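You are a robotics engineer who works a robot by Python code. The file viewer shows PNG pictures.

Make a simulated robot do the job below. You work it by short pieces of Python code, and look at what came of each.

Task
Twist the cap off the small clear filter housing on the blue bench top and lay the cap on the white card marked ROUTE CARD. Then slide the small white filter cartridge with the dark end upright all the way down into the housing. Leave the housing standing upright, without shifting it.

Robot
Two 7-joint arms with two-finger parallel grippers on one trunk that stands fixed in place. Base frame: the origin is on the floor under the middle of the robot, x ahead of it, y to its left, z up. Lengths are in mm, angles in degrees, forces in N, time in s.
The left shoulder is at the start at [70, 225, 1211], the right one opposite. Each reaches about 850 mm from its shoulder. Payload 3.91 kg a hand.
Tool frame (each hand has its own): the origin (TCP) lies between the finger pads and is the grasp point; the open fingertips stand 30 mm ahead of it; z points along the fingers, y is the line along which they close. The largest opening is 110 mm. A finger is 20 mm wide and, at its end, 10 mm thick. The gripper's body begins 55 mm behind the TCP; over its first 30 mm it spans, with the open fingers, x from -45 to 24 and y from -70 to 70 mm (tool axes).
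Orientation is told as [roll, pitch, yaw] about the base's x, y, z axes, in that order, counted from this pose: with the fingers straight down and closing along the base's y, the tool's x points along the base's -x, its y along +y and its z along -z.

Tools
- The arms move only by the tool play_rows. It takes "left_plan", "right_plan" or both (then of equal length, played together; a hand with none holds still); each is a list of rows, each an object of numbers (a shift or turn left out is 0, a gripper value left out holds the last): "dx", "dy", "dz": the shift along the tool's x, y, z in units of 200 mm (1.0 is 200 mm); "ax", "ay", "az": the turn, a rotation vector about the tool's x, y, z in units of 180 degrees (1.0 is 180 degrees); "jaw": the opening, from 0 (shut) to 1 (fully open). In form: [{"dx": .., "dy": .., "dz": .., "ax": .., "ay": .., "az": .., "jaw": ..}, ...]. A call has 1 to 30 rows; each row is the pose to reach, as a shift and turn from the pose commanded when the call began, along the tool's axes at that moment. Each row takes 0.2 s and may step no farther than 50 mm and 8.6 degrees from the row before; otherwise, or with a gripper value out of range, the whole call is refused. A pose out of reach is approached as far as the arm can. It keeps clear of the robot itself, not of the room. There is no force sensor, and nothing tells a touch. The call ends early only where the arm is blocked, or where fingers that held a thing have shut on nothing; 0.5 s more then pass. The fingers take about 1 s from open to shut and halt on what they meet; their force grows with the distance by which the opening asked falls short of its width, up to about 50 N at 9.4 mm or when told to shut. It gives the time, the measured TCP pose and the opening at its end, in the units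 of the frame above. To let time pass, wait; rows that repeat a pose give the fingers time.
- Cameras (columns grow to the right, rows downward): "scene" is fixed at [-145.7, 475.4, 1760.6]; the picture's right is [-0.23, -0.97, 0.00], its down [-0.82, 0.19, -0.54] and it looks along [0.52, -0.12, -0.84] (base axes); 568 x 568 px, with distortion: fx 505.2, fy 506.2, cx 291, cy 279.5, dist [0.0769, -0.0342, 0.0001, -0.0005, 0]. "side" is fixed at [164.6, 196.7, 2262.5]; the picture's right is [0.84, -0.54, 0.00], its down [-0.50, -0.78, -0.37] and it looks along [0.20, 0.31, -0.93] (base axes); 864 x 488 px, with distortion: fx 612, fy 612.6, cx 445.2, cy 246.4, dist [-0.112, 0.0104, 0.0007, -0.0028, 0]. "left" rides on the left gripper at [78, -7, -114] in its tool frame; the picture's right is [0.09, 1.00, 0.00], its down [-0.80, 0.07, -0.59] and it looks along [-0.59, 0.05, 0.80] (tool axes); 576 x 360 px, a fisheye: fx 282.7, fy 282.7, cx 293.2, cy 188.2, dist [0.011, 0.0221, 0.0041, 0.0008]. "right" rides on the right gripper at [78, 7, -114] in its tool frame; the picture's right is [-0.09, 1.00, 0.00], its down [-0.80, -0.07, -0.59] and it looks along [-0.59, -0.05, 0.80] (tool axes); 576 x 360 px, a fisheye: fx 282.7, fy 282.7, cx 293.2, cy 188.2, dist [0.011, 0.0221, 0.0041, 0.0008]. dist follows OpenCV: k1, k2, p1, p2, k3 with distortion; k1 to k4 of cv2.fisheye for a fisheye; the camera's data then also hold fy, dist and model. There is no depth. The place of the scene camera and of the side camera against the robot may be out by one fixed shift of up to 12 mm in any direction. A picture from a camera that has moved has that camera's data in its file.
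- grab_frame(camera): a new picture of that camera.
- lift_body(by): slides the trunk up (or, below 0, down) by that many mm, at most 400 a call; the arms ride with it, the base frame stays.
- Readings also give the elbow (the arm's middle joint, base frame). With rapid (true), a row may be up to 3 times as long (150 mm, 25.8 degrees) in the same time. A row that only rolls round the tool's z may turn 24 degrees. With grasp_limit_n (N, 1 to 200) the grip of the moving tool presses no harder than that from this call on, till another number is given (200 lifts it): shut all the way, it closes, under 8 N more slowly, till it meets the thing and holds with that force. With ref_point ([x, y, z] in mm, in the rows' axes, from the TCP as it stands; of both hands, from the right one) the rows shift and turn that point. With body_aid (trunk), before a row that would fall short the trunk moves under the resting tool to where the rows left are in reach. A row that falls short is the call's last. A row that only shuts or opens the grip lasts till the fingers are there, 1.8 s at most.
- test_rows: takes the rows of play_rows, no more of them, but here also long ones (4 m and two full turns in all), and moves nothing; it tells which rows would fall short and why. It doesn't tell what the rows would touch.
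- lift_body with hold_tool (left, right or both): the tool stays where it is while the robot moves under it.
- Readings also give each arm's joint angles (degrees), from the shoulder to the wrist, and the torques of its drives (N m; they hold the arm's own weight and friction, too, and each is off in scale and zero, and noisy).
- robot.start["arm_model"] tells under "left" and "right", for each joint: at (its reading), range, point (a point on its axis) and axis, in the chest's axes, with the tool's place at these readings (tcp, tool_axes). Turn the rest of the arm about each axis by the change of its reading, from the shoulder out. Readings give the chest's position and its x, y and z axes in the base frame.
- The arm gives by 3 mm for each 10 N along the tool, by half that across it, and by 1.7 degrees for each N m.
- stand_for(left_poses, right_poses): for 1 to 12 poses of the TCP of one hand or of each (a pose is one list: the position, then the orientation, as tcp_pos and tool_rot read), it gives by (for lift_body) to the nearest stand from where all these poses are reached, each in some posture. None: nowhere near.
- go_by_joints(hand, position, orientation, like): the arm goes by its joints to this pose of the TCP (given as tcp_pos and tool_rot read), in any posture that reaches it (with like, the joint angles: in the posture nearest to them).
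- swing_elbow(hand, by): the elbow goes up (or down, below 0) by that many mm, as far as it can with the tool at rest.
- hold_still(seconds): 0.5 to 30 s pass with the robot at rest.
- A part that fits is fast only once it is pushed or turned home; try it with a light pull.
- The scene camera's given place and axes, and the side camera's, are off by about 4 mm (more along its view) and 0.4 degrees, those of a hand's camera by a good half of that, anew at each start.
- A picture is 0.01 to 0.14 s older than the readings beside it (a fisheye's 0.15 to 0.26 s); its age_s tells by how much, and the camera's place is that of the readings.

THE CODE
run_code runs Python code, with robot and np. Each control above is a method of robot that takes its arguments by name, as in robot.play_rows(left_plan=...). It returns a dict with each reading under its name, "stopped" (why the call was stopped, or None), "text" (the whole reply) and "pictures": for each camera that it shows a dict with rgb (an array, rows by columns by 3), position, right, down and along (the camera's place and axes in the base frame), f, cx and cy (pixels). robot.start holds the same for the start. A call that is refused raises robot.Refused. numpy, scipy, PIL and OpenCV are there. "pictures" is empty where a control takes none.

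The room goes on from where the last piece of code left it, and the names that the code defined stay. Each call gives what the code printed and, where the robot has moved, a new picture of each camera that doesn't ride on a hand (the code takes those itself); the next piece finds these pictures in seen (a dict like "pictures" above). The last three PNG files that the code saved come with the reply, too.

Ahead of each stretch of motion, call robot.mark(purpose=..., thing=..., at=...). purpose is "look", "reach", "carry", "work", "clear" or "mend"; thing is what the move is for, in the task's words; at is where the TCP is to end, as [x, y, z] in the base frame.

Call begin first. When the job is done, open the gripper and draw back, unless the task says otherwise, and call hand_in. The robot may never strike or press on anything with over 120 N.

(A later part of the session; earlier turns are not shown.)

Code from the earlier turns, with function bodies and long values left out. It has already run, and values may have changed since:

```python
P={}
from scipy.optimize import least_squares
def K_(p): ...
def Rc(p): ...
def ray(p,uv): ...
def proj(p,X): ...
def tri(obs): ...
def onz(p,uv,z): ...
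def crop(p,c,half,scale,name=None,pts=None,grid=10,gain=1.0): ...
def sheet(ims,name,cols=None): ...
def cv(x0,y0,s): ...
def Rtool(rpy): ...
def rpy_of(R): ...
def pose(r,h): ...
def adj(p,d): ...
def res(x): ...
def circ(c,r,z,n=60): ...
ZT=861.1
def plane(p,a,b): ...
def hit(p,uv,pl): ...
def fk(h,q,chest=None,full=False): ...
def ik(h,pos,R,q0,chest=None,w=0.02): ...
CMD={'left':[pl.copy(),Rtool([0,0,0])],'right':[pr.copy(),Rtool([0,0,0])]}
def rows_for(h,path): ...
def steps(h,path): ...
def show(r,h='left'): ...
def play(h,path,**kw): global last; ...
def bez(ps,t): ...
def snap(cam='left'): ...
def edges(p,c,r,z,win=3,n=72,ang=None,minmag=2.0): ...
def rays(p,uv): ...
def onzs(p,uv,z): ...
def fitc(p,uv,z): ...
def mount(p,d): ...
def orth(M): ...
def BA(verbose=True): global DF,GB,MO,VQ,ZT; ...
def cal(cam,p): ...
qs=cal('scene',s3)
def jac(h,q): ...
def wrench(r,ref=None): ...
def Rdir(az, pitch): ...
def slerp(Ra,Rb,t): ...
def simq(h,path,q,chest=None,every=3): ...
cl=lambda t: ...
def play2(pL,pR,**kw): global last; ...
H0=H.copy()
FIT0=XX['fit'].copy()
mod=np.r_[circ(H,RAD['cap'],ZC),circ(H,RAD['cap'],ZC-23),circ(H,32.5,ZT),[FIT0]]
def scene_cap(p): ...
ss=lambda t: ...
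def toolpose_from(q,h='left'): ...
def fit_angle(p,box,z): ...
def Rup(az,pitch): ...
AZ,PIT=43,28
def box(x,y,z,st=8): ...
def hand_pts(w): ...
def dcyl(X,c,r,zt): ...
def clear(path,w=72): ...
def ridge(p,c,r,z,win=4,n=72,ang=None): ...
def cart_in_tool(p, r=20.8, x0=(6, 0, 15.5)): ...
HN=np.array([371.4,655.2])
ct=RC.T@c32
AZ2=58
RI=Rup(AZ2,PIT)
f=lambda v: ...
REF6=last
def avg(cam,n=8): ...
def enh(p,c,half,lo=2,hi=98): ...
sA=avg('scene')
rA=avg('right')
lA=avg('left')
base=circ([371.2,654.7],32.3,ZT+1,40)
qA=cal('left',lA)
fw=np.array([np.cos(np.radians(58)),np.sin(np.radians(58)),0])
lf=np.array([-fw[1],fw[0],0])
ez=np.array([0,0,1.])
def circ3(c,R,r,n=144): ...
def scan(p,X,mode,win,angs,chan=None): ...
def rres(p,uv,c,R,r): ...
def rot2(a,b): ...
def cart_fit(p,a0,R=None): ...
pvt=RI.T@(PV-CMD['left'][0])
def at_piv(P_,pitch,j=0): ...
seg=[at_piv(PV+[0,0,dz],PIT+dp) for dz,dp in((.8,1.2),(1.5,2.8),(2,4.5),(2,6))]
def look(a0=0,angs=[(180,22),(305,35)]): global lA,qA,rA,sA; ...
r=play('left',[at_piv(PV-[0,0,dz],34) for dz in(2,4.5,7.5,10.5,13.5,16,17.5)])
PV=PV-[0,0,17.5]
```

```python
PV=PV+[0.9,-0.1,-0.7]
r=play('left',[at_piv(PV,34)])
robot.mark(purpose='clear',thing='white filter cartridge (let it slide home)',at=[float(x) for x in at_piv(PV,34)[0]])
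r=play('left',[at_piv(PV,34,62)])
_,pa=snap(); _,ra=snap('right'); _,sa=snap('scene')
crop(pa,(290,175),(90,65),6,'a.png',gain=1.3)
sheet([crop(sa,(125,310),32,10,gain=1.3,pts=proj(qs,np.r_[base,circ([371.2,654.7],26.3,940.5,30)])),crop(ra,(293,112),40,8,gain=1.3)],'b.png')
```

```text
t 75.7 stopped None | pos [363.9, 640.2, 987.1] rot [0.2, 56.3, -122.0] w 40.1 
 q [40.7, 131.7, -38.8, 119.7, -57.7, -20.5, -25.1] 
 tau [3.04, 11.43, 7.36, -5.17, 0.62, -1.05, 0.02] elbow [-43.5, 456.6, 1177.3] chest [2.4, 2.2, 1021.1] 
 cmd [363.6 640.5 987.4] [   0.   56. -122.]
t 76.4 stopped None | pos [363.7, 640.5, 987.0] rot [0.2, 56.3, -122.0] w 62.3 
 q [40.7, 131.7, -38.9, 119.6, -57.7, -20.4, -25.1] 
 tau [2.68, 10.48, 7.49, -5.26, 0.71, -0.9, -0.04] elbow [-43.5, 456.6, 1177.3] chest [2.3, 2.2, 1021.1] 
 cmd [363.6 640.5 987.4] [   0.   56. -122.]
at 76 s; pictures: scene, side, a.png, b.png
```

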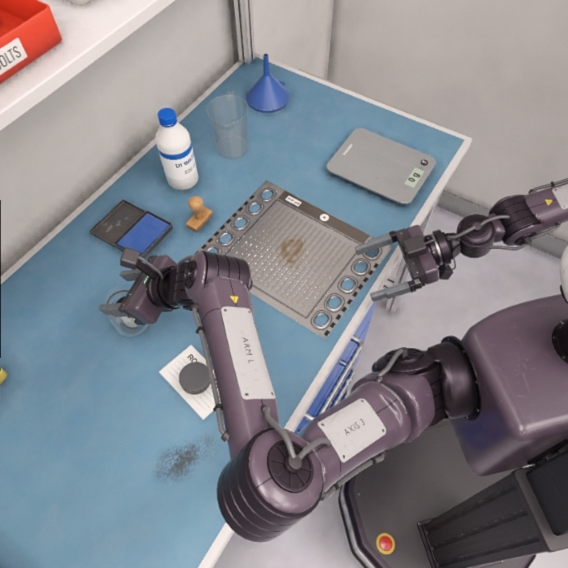

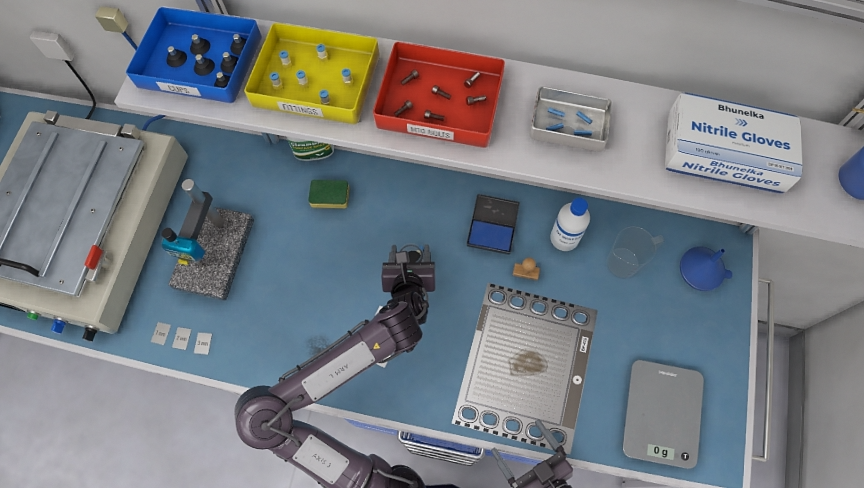

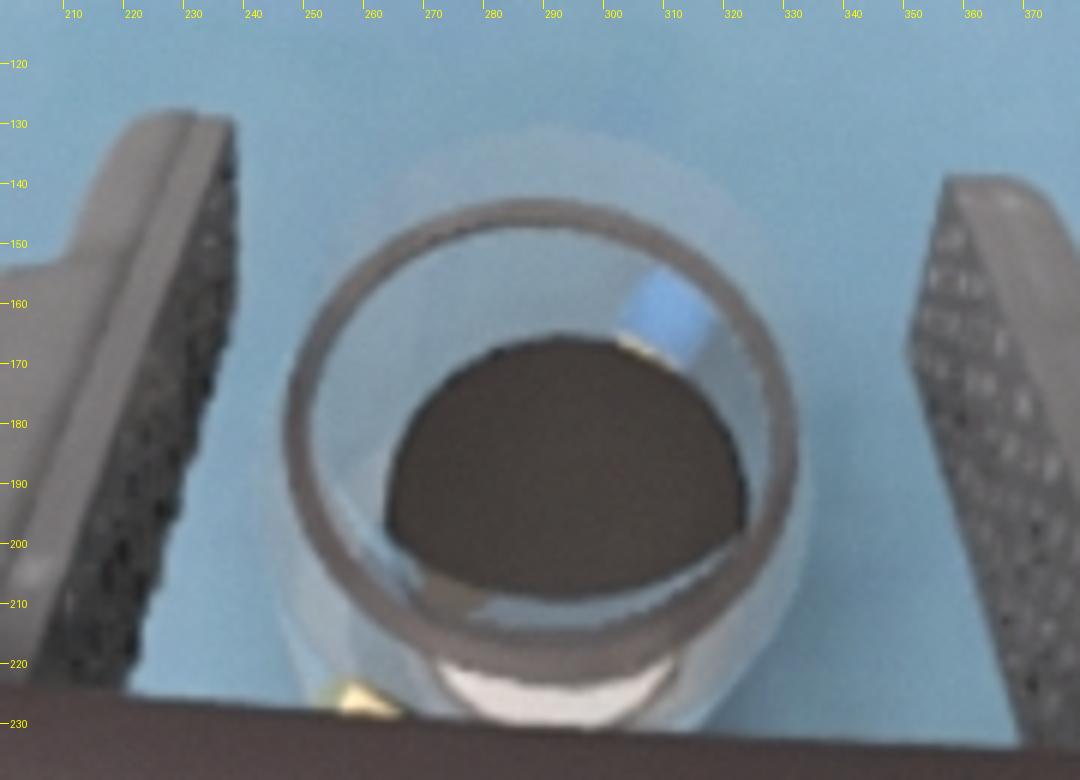

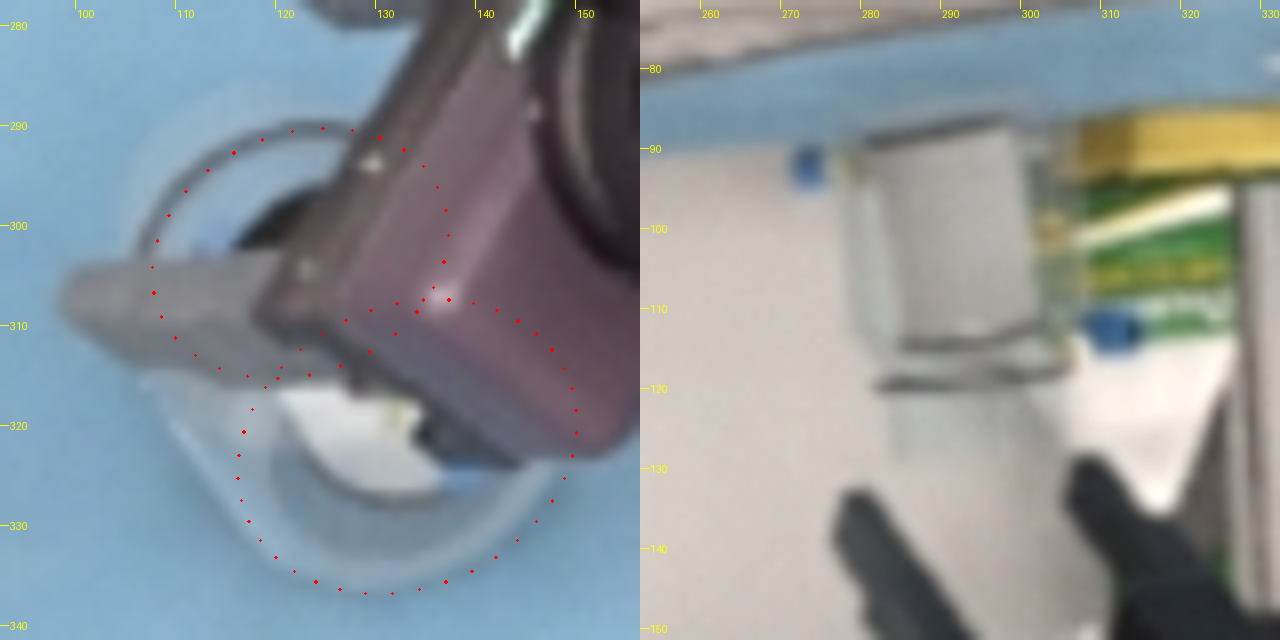

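```python
a=CMD['left'][0].copy(); Rf=CMD['left'][1]; e=a+[0,-110,110]
seg=[(bez([a,a+[0,-5,60],e],ss(k/8)),Rf,62+48*k/8) for k in range(1,9)]
t=robot.test_rows(left_plan=rows_for('left',seg))['text']; print(t)
if t.startswith('every'):
    robot.mark(purpose='clear',thing='filter housing (draw the hand back)',at=[float(x) for x in e])
    r=play('left',seg)
    sA=avg('scene',6); rA=avg('right',6); dA=avg('side',6); lA=avg('left',4); qA=cal('left',lA)
    crop(qA,proj(qA,np.r_[HN,910])[0],(70,60),7,'a.png',gain=1.3)
    sheet([crop(P['scene'],(125,310),32,10,gain=1.3,pts=proj(qs,mod)),crop(sA,(125,310),32,10,gain=1.3,pts=proj(qs,mod)),crop(rA,(293,108),32,10,gain=1.3)],'b.png')
    sheet([crop(P['side'],(480,280),(190,130),3,grid=0),crop(dA,(480,280),(190,130),3,grid=0)],'c.png',cols=1)
```

```text
every row is in reach
t 78.5 stopped None | pos [364.2, 530.0, 1095.8] rot [0.0, 56.5, -122.2] w 110.0 
 q [31.0, 139.7, -5.1, 124.3, -78.7, -2.3, -9.0] 
 tau [3.44, 8.18, 5.3, -6.93, 0.36, -1.09, -0.05] elbow [-29.8, 421.7, 1225.5] chest [3.1, 1.9, 1021.2] 
 cmd [ 363.6  530.5 1097.4] [   0.   56. -122.]
at 78 s; pictures: scene, side, a.png, b.png, c.png
```

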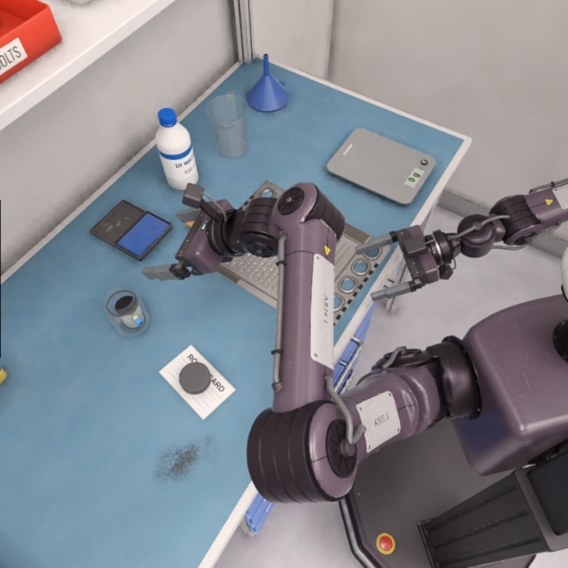

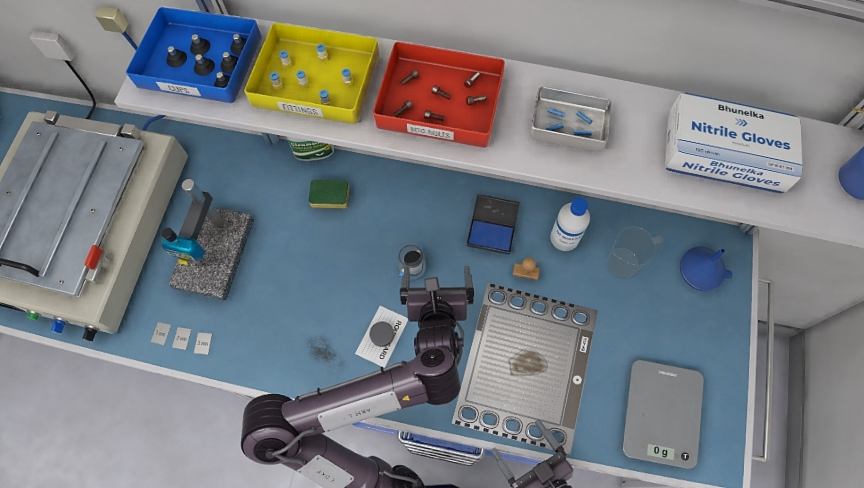

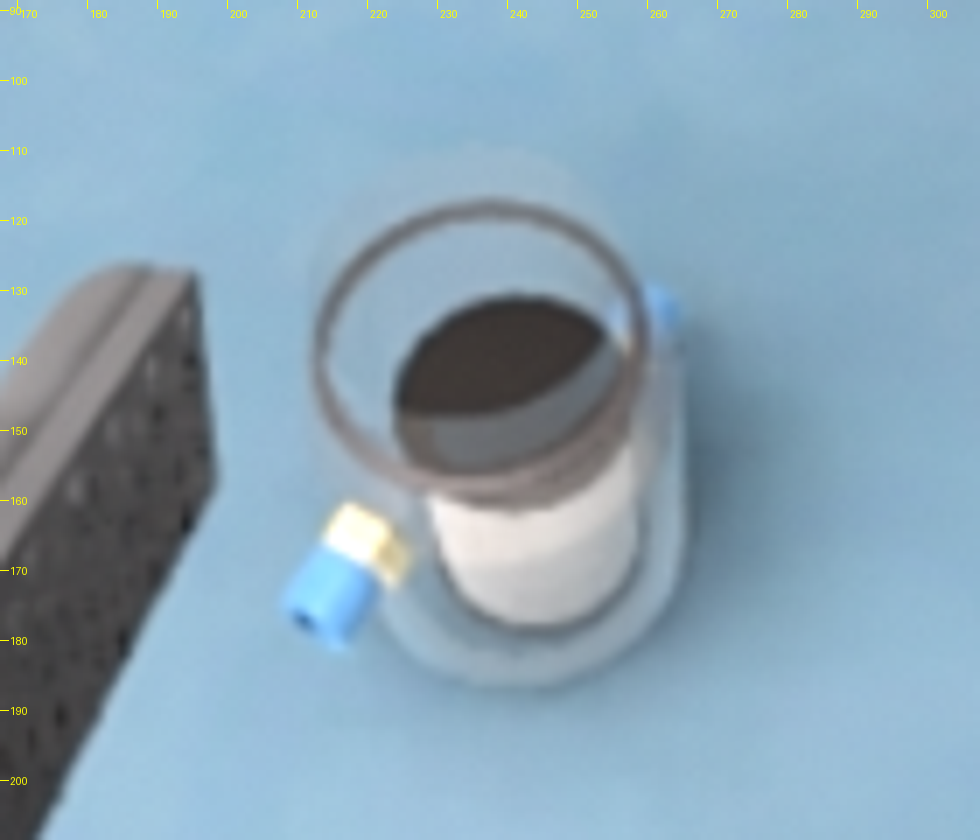

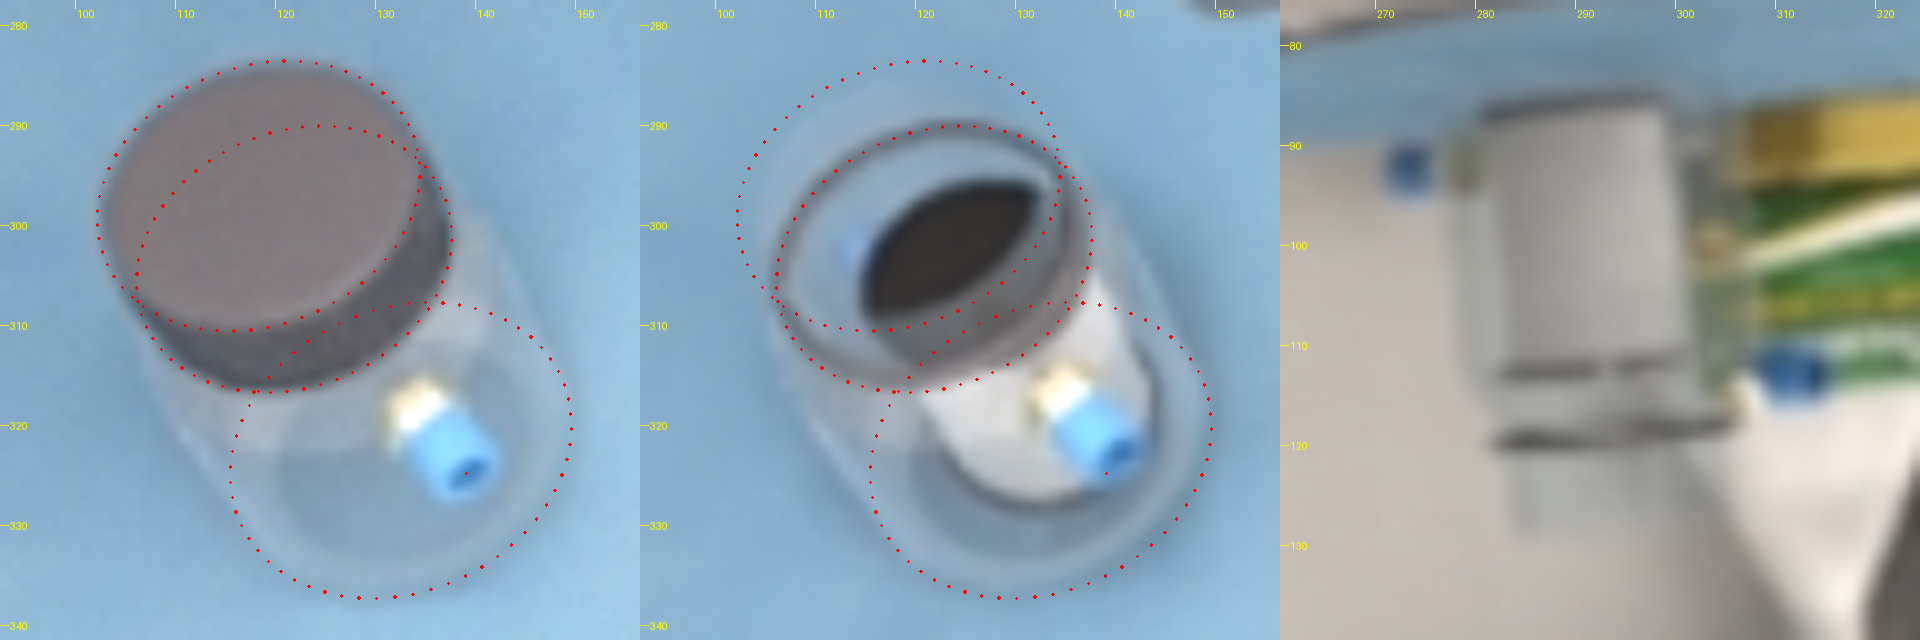

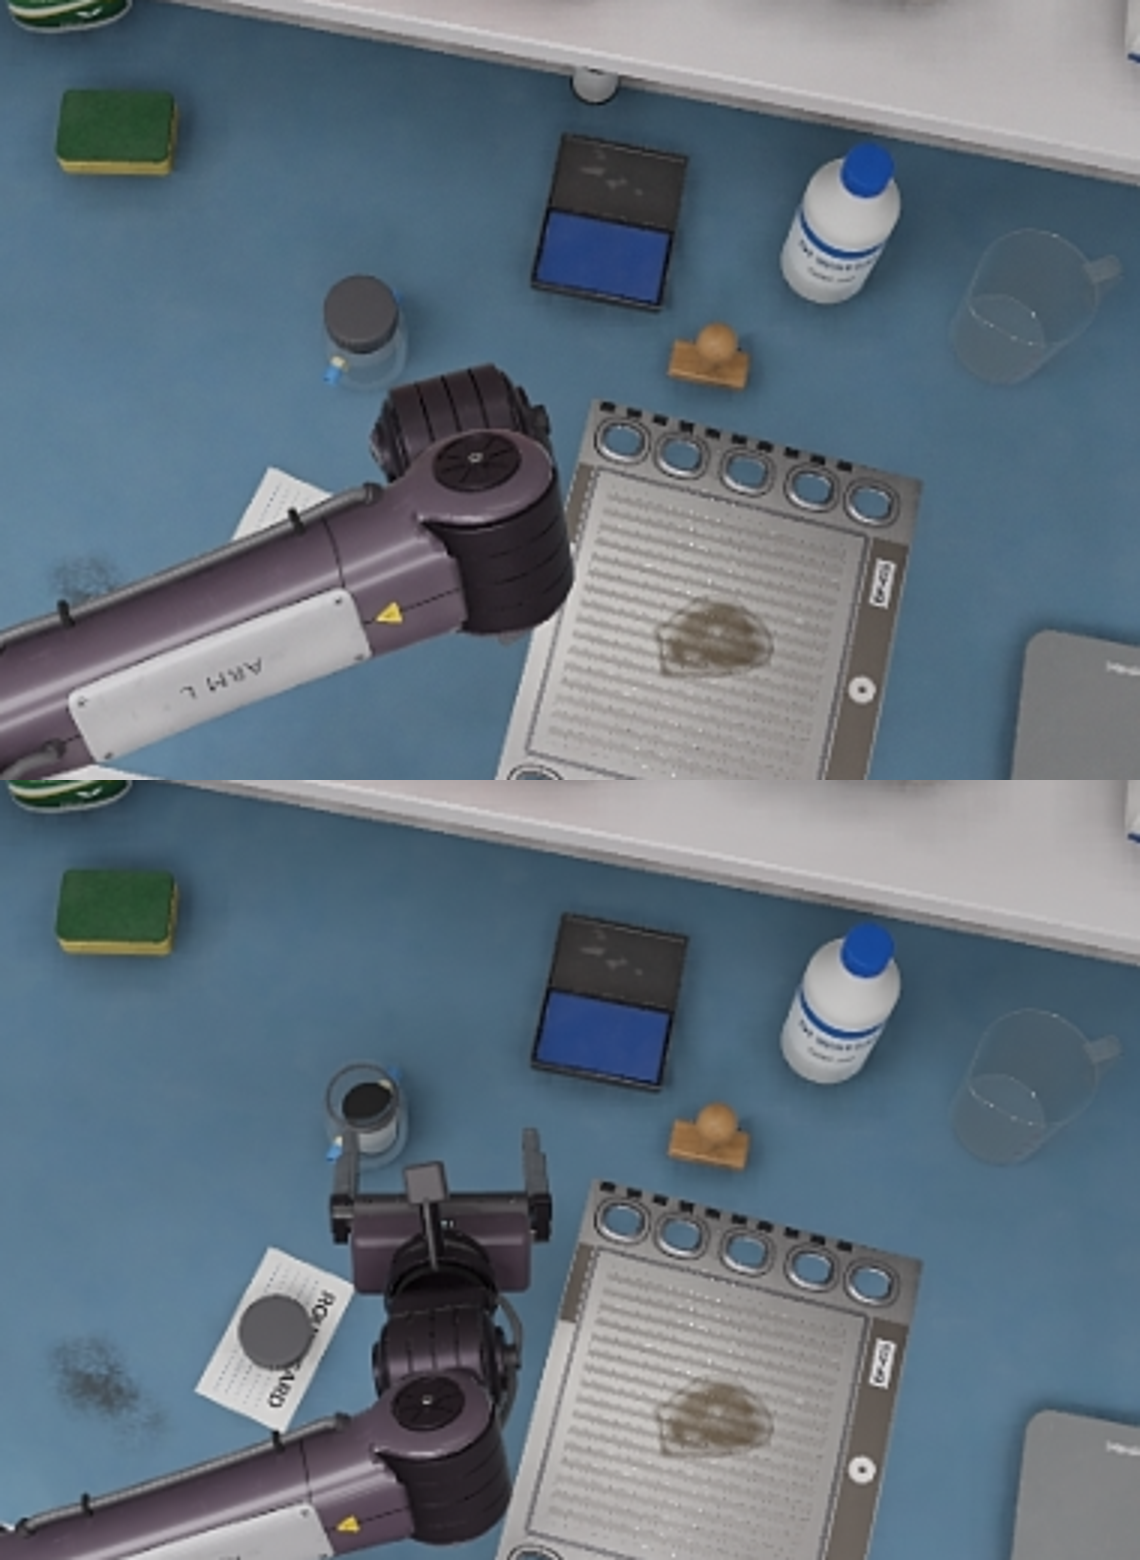

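```python
qs_=cal('scene',sA); qd_=cal('side',dA); qr_=cal('right',rA)
t0=np.array([375.5,652.5,924]); I3=np.eye(3)
for w in(2.5,1.5):
    u1=scan(qA,circ3(t0,I3,20.7),'out',w,[(95,55)]); u2=scan(qs_,circ3(t0,I3,20.7),'out',w,[(20,55)])
    t0=least_squares(lambda x:np.r_[rres(qA,u1,x,I3,20.7),rres(qs_,u2,x,I3,20.7)],t0,loss='soft_l1',f_scale=.3).x
b0=t0-[0,0,57]
for w in(2.5,1.5):
    u1=scan(qA,circ3(b0,I3,20.7),'out',w,[(265,60)]); u2=scan(qs_,circ3(b0,I3,20.7),'out',w,[(160,35),(265,15)])
    b0=least_squares(lambda x:np.r_[rres(qA,u1,x,I3,20.7),rres(qs_,u2,x,I3,20.7),3*(x[2]-t0[2]+57)],b0,loss='soft_l1',f_scale=.3).x
print('top',t0.round(1),'bottom',b0.round(1),'above bench',round(b0[2]-ZT,1),'lean',np.degrees(np.linalg.norm((t0-b0)[:2])/57).round(1))
print('ring',fitc(qs_,ridge(qs_,H0,26.3,940.5,win=2),940.5)[0].round(1),fitc(qA,ridge(qA,H0,26.3,940.5,win=3),940.5)[0].round(1),'start',H0.round(1))
ft=onz(qs_,(140.6,322.6),FIT0[2]); print('heading change',(np.degrees(np.arctan2(*(ft[:2]-H0)[::-1])-np.arctan2(*(FIT0[:2]-H0)[::-1]))).round(1))
crop(enh(rA,(293,100),22),(293,105),32,12,'a.png')
```

```text
top [375.2 652.  923.7] bottom [373.3 650.6 866.2] above bench 3.0 lean 2.3
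ring [371.2 656.7  25.8] [370.6 654.4  25.9] start [371.2 656.2]
heading change 5.0
at 78 s; pictures: a.png
```

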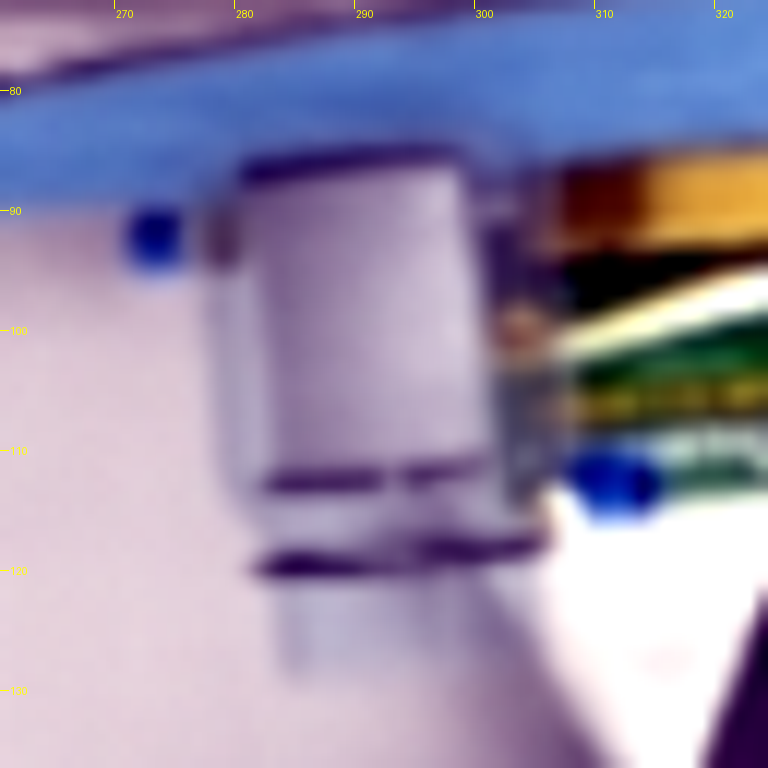

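Request:
hand_in()

```text
Handed in.
```

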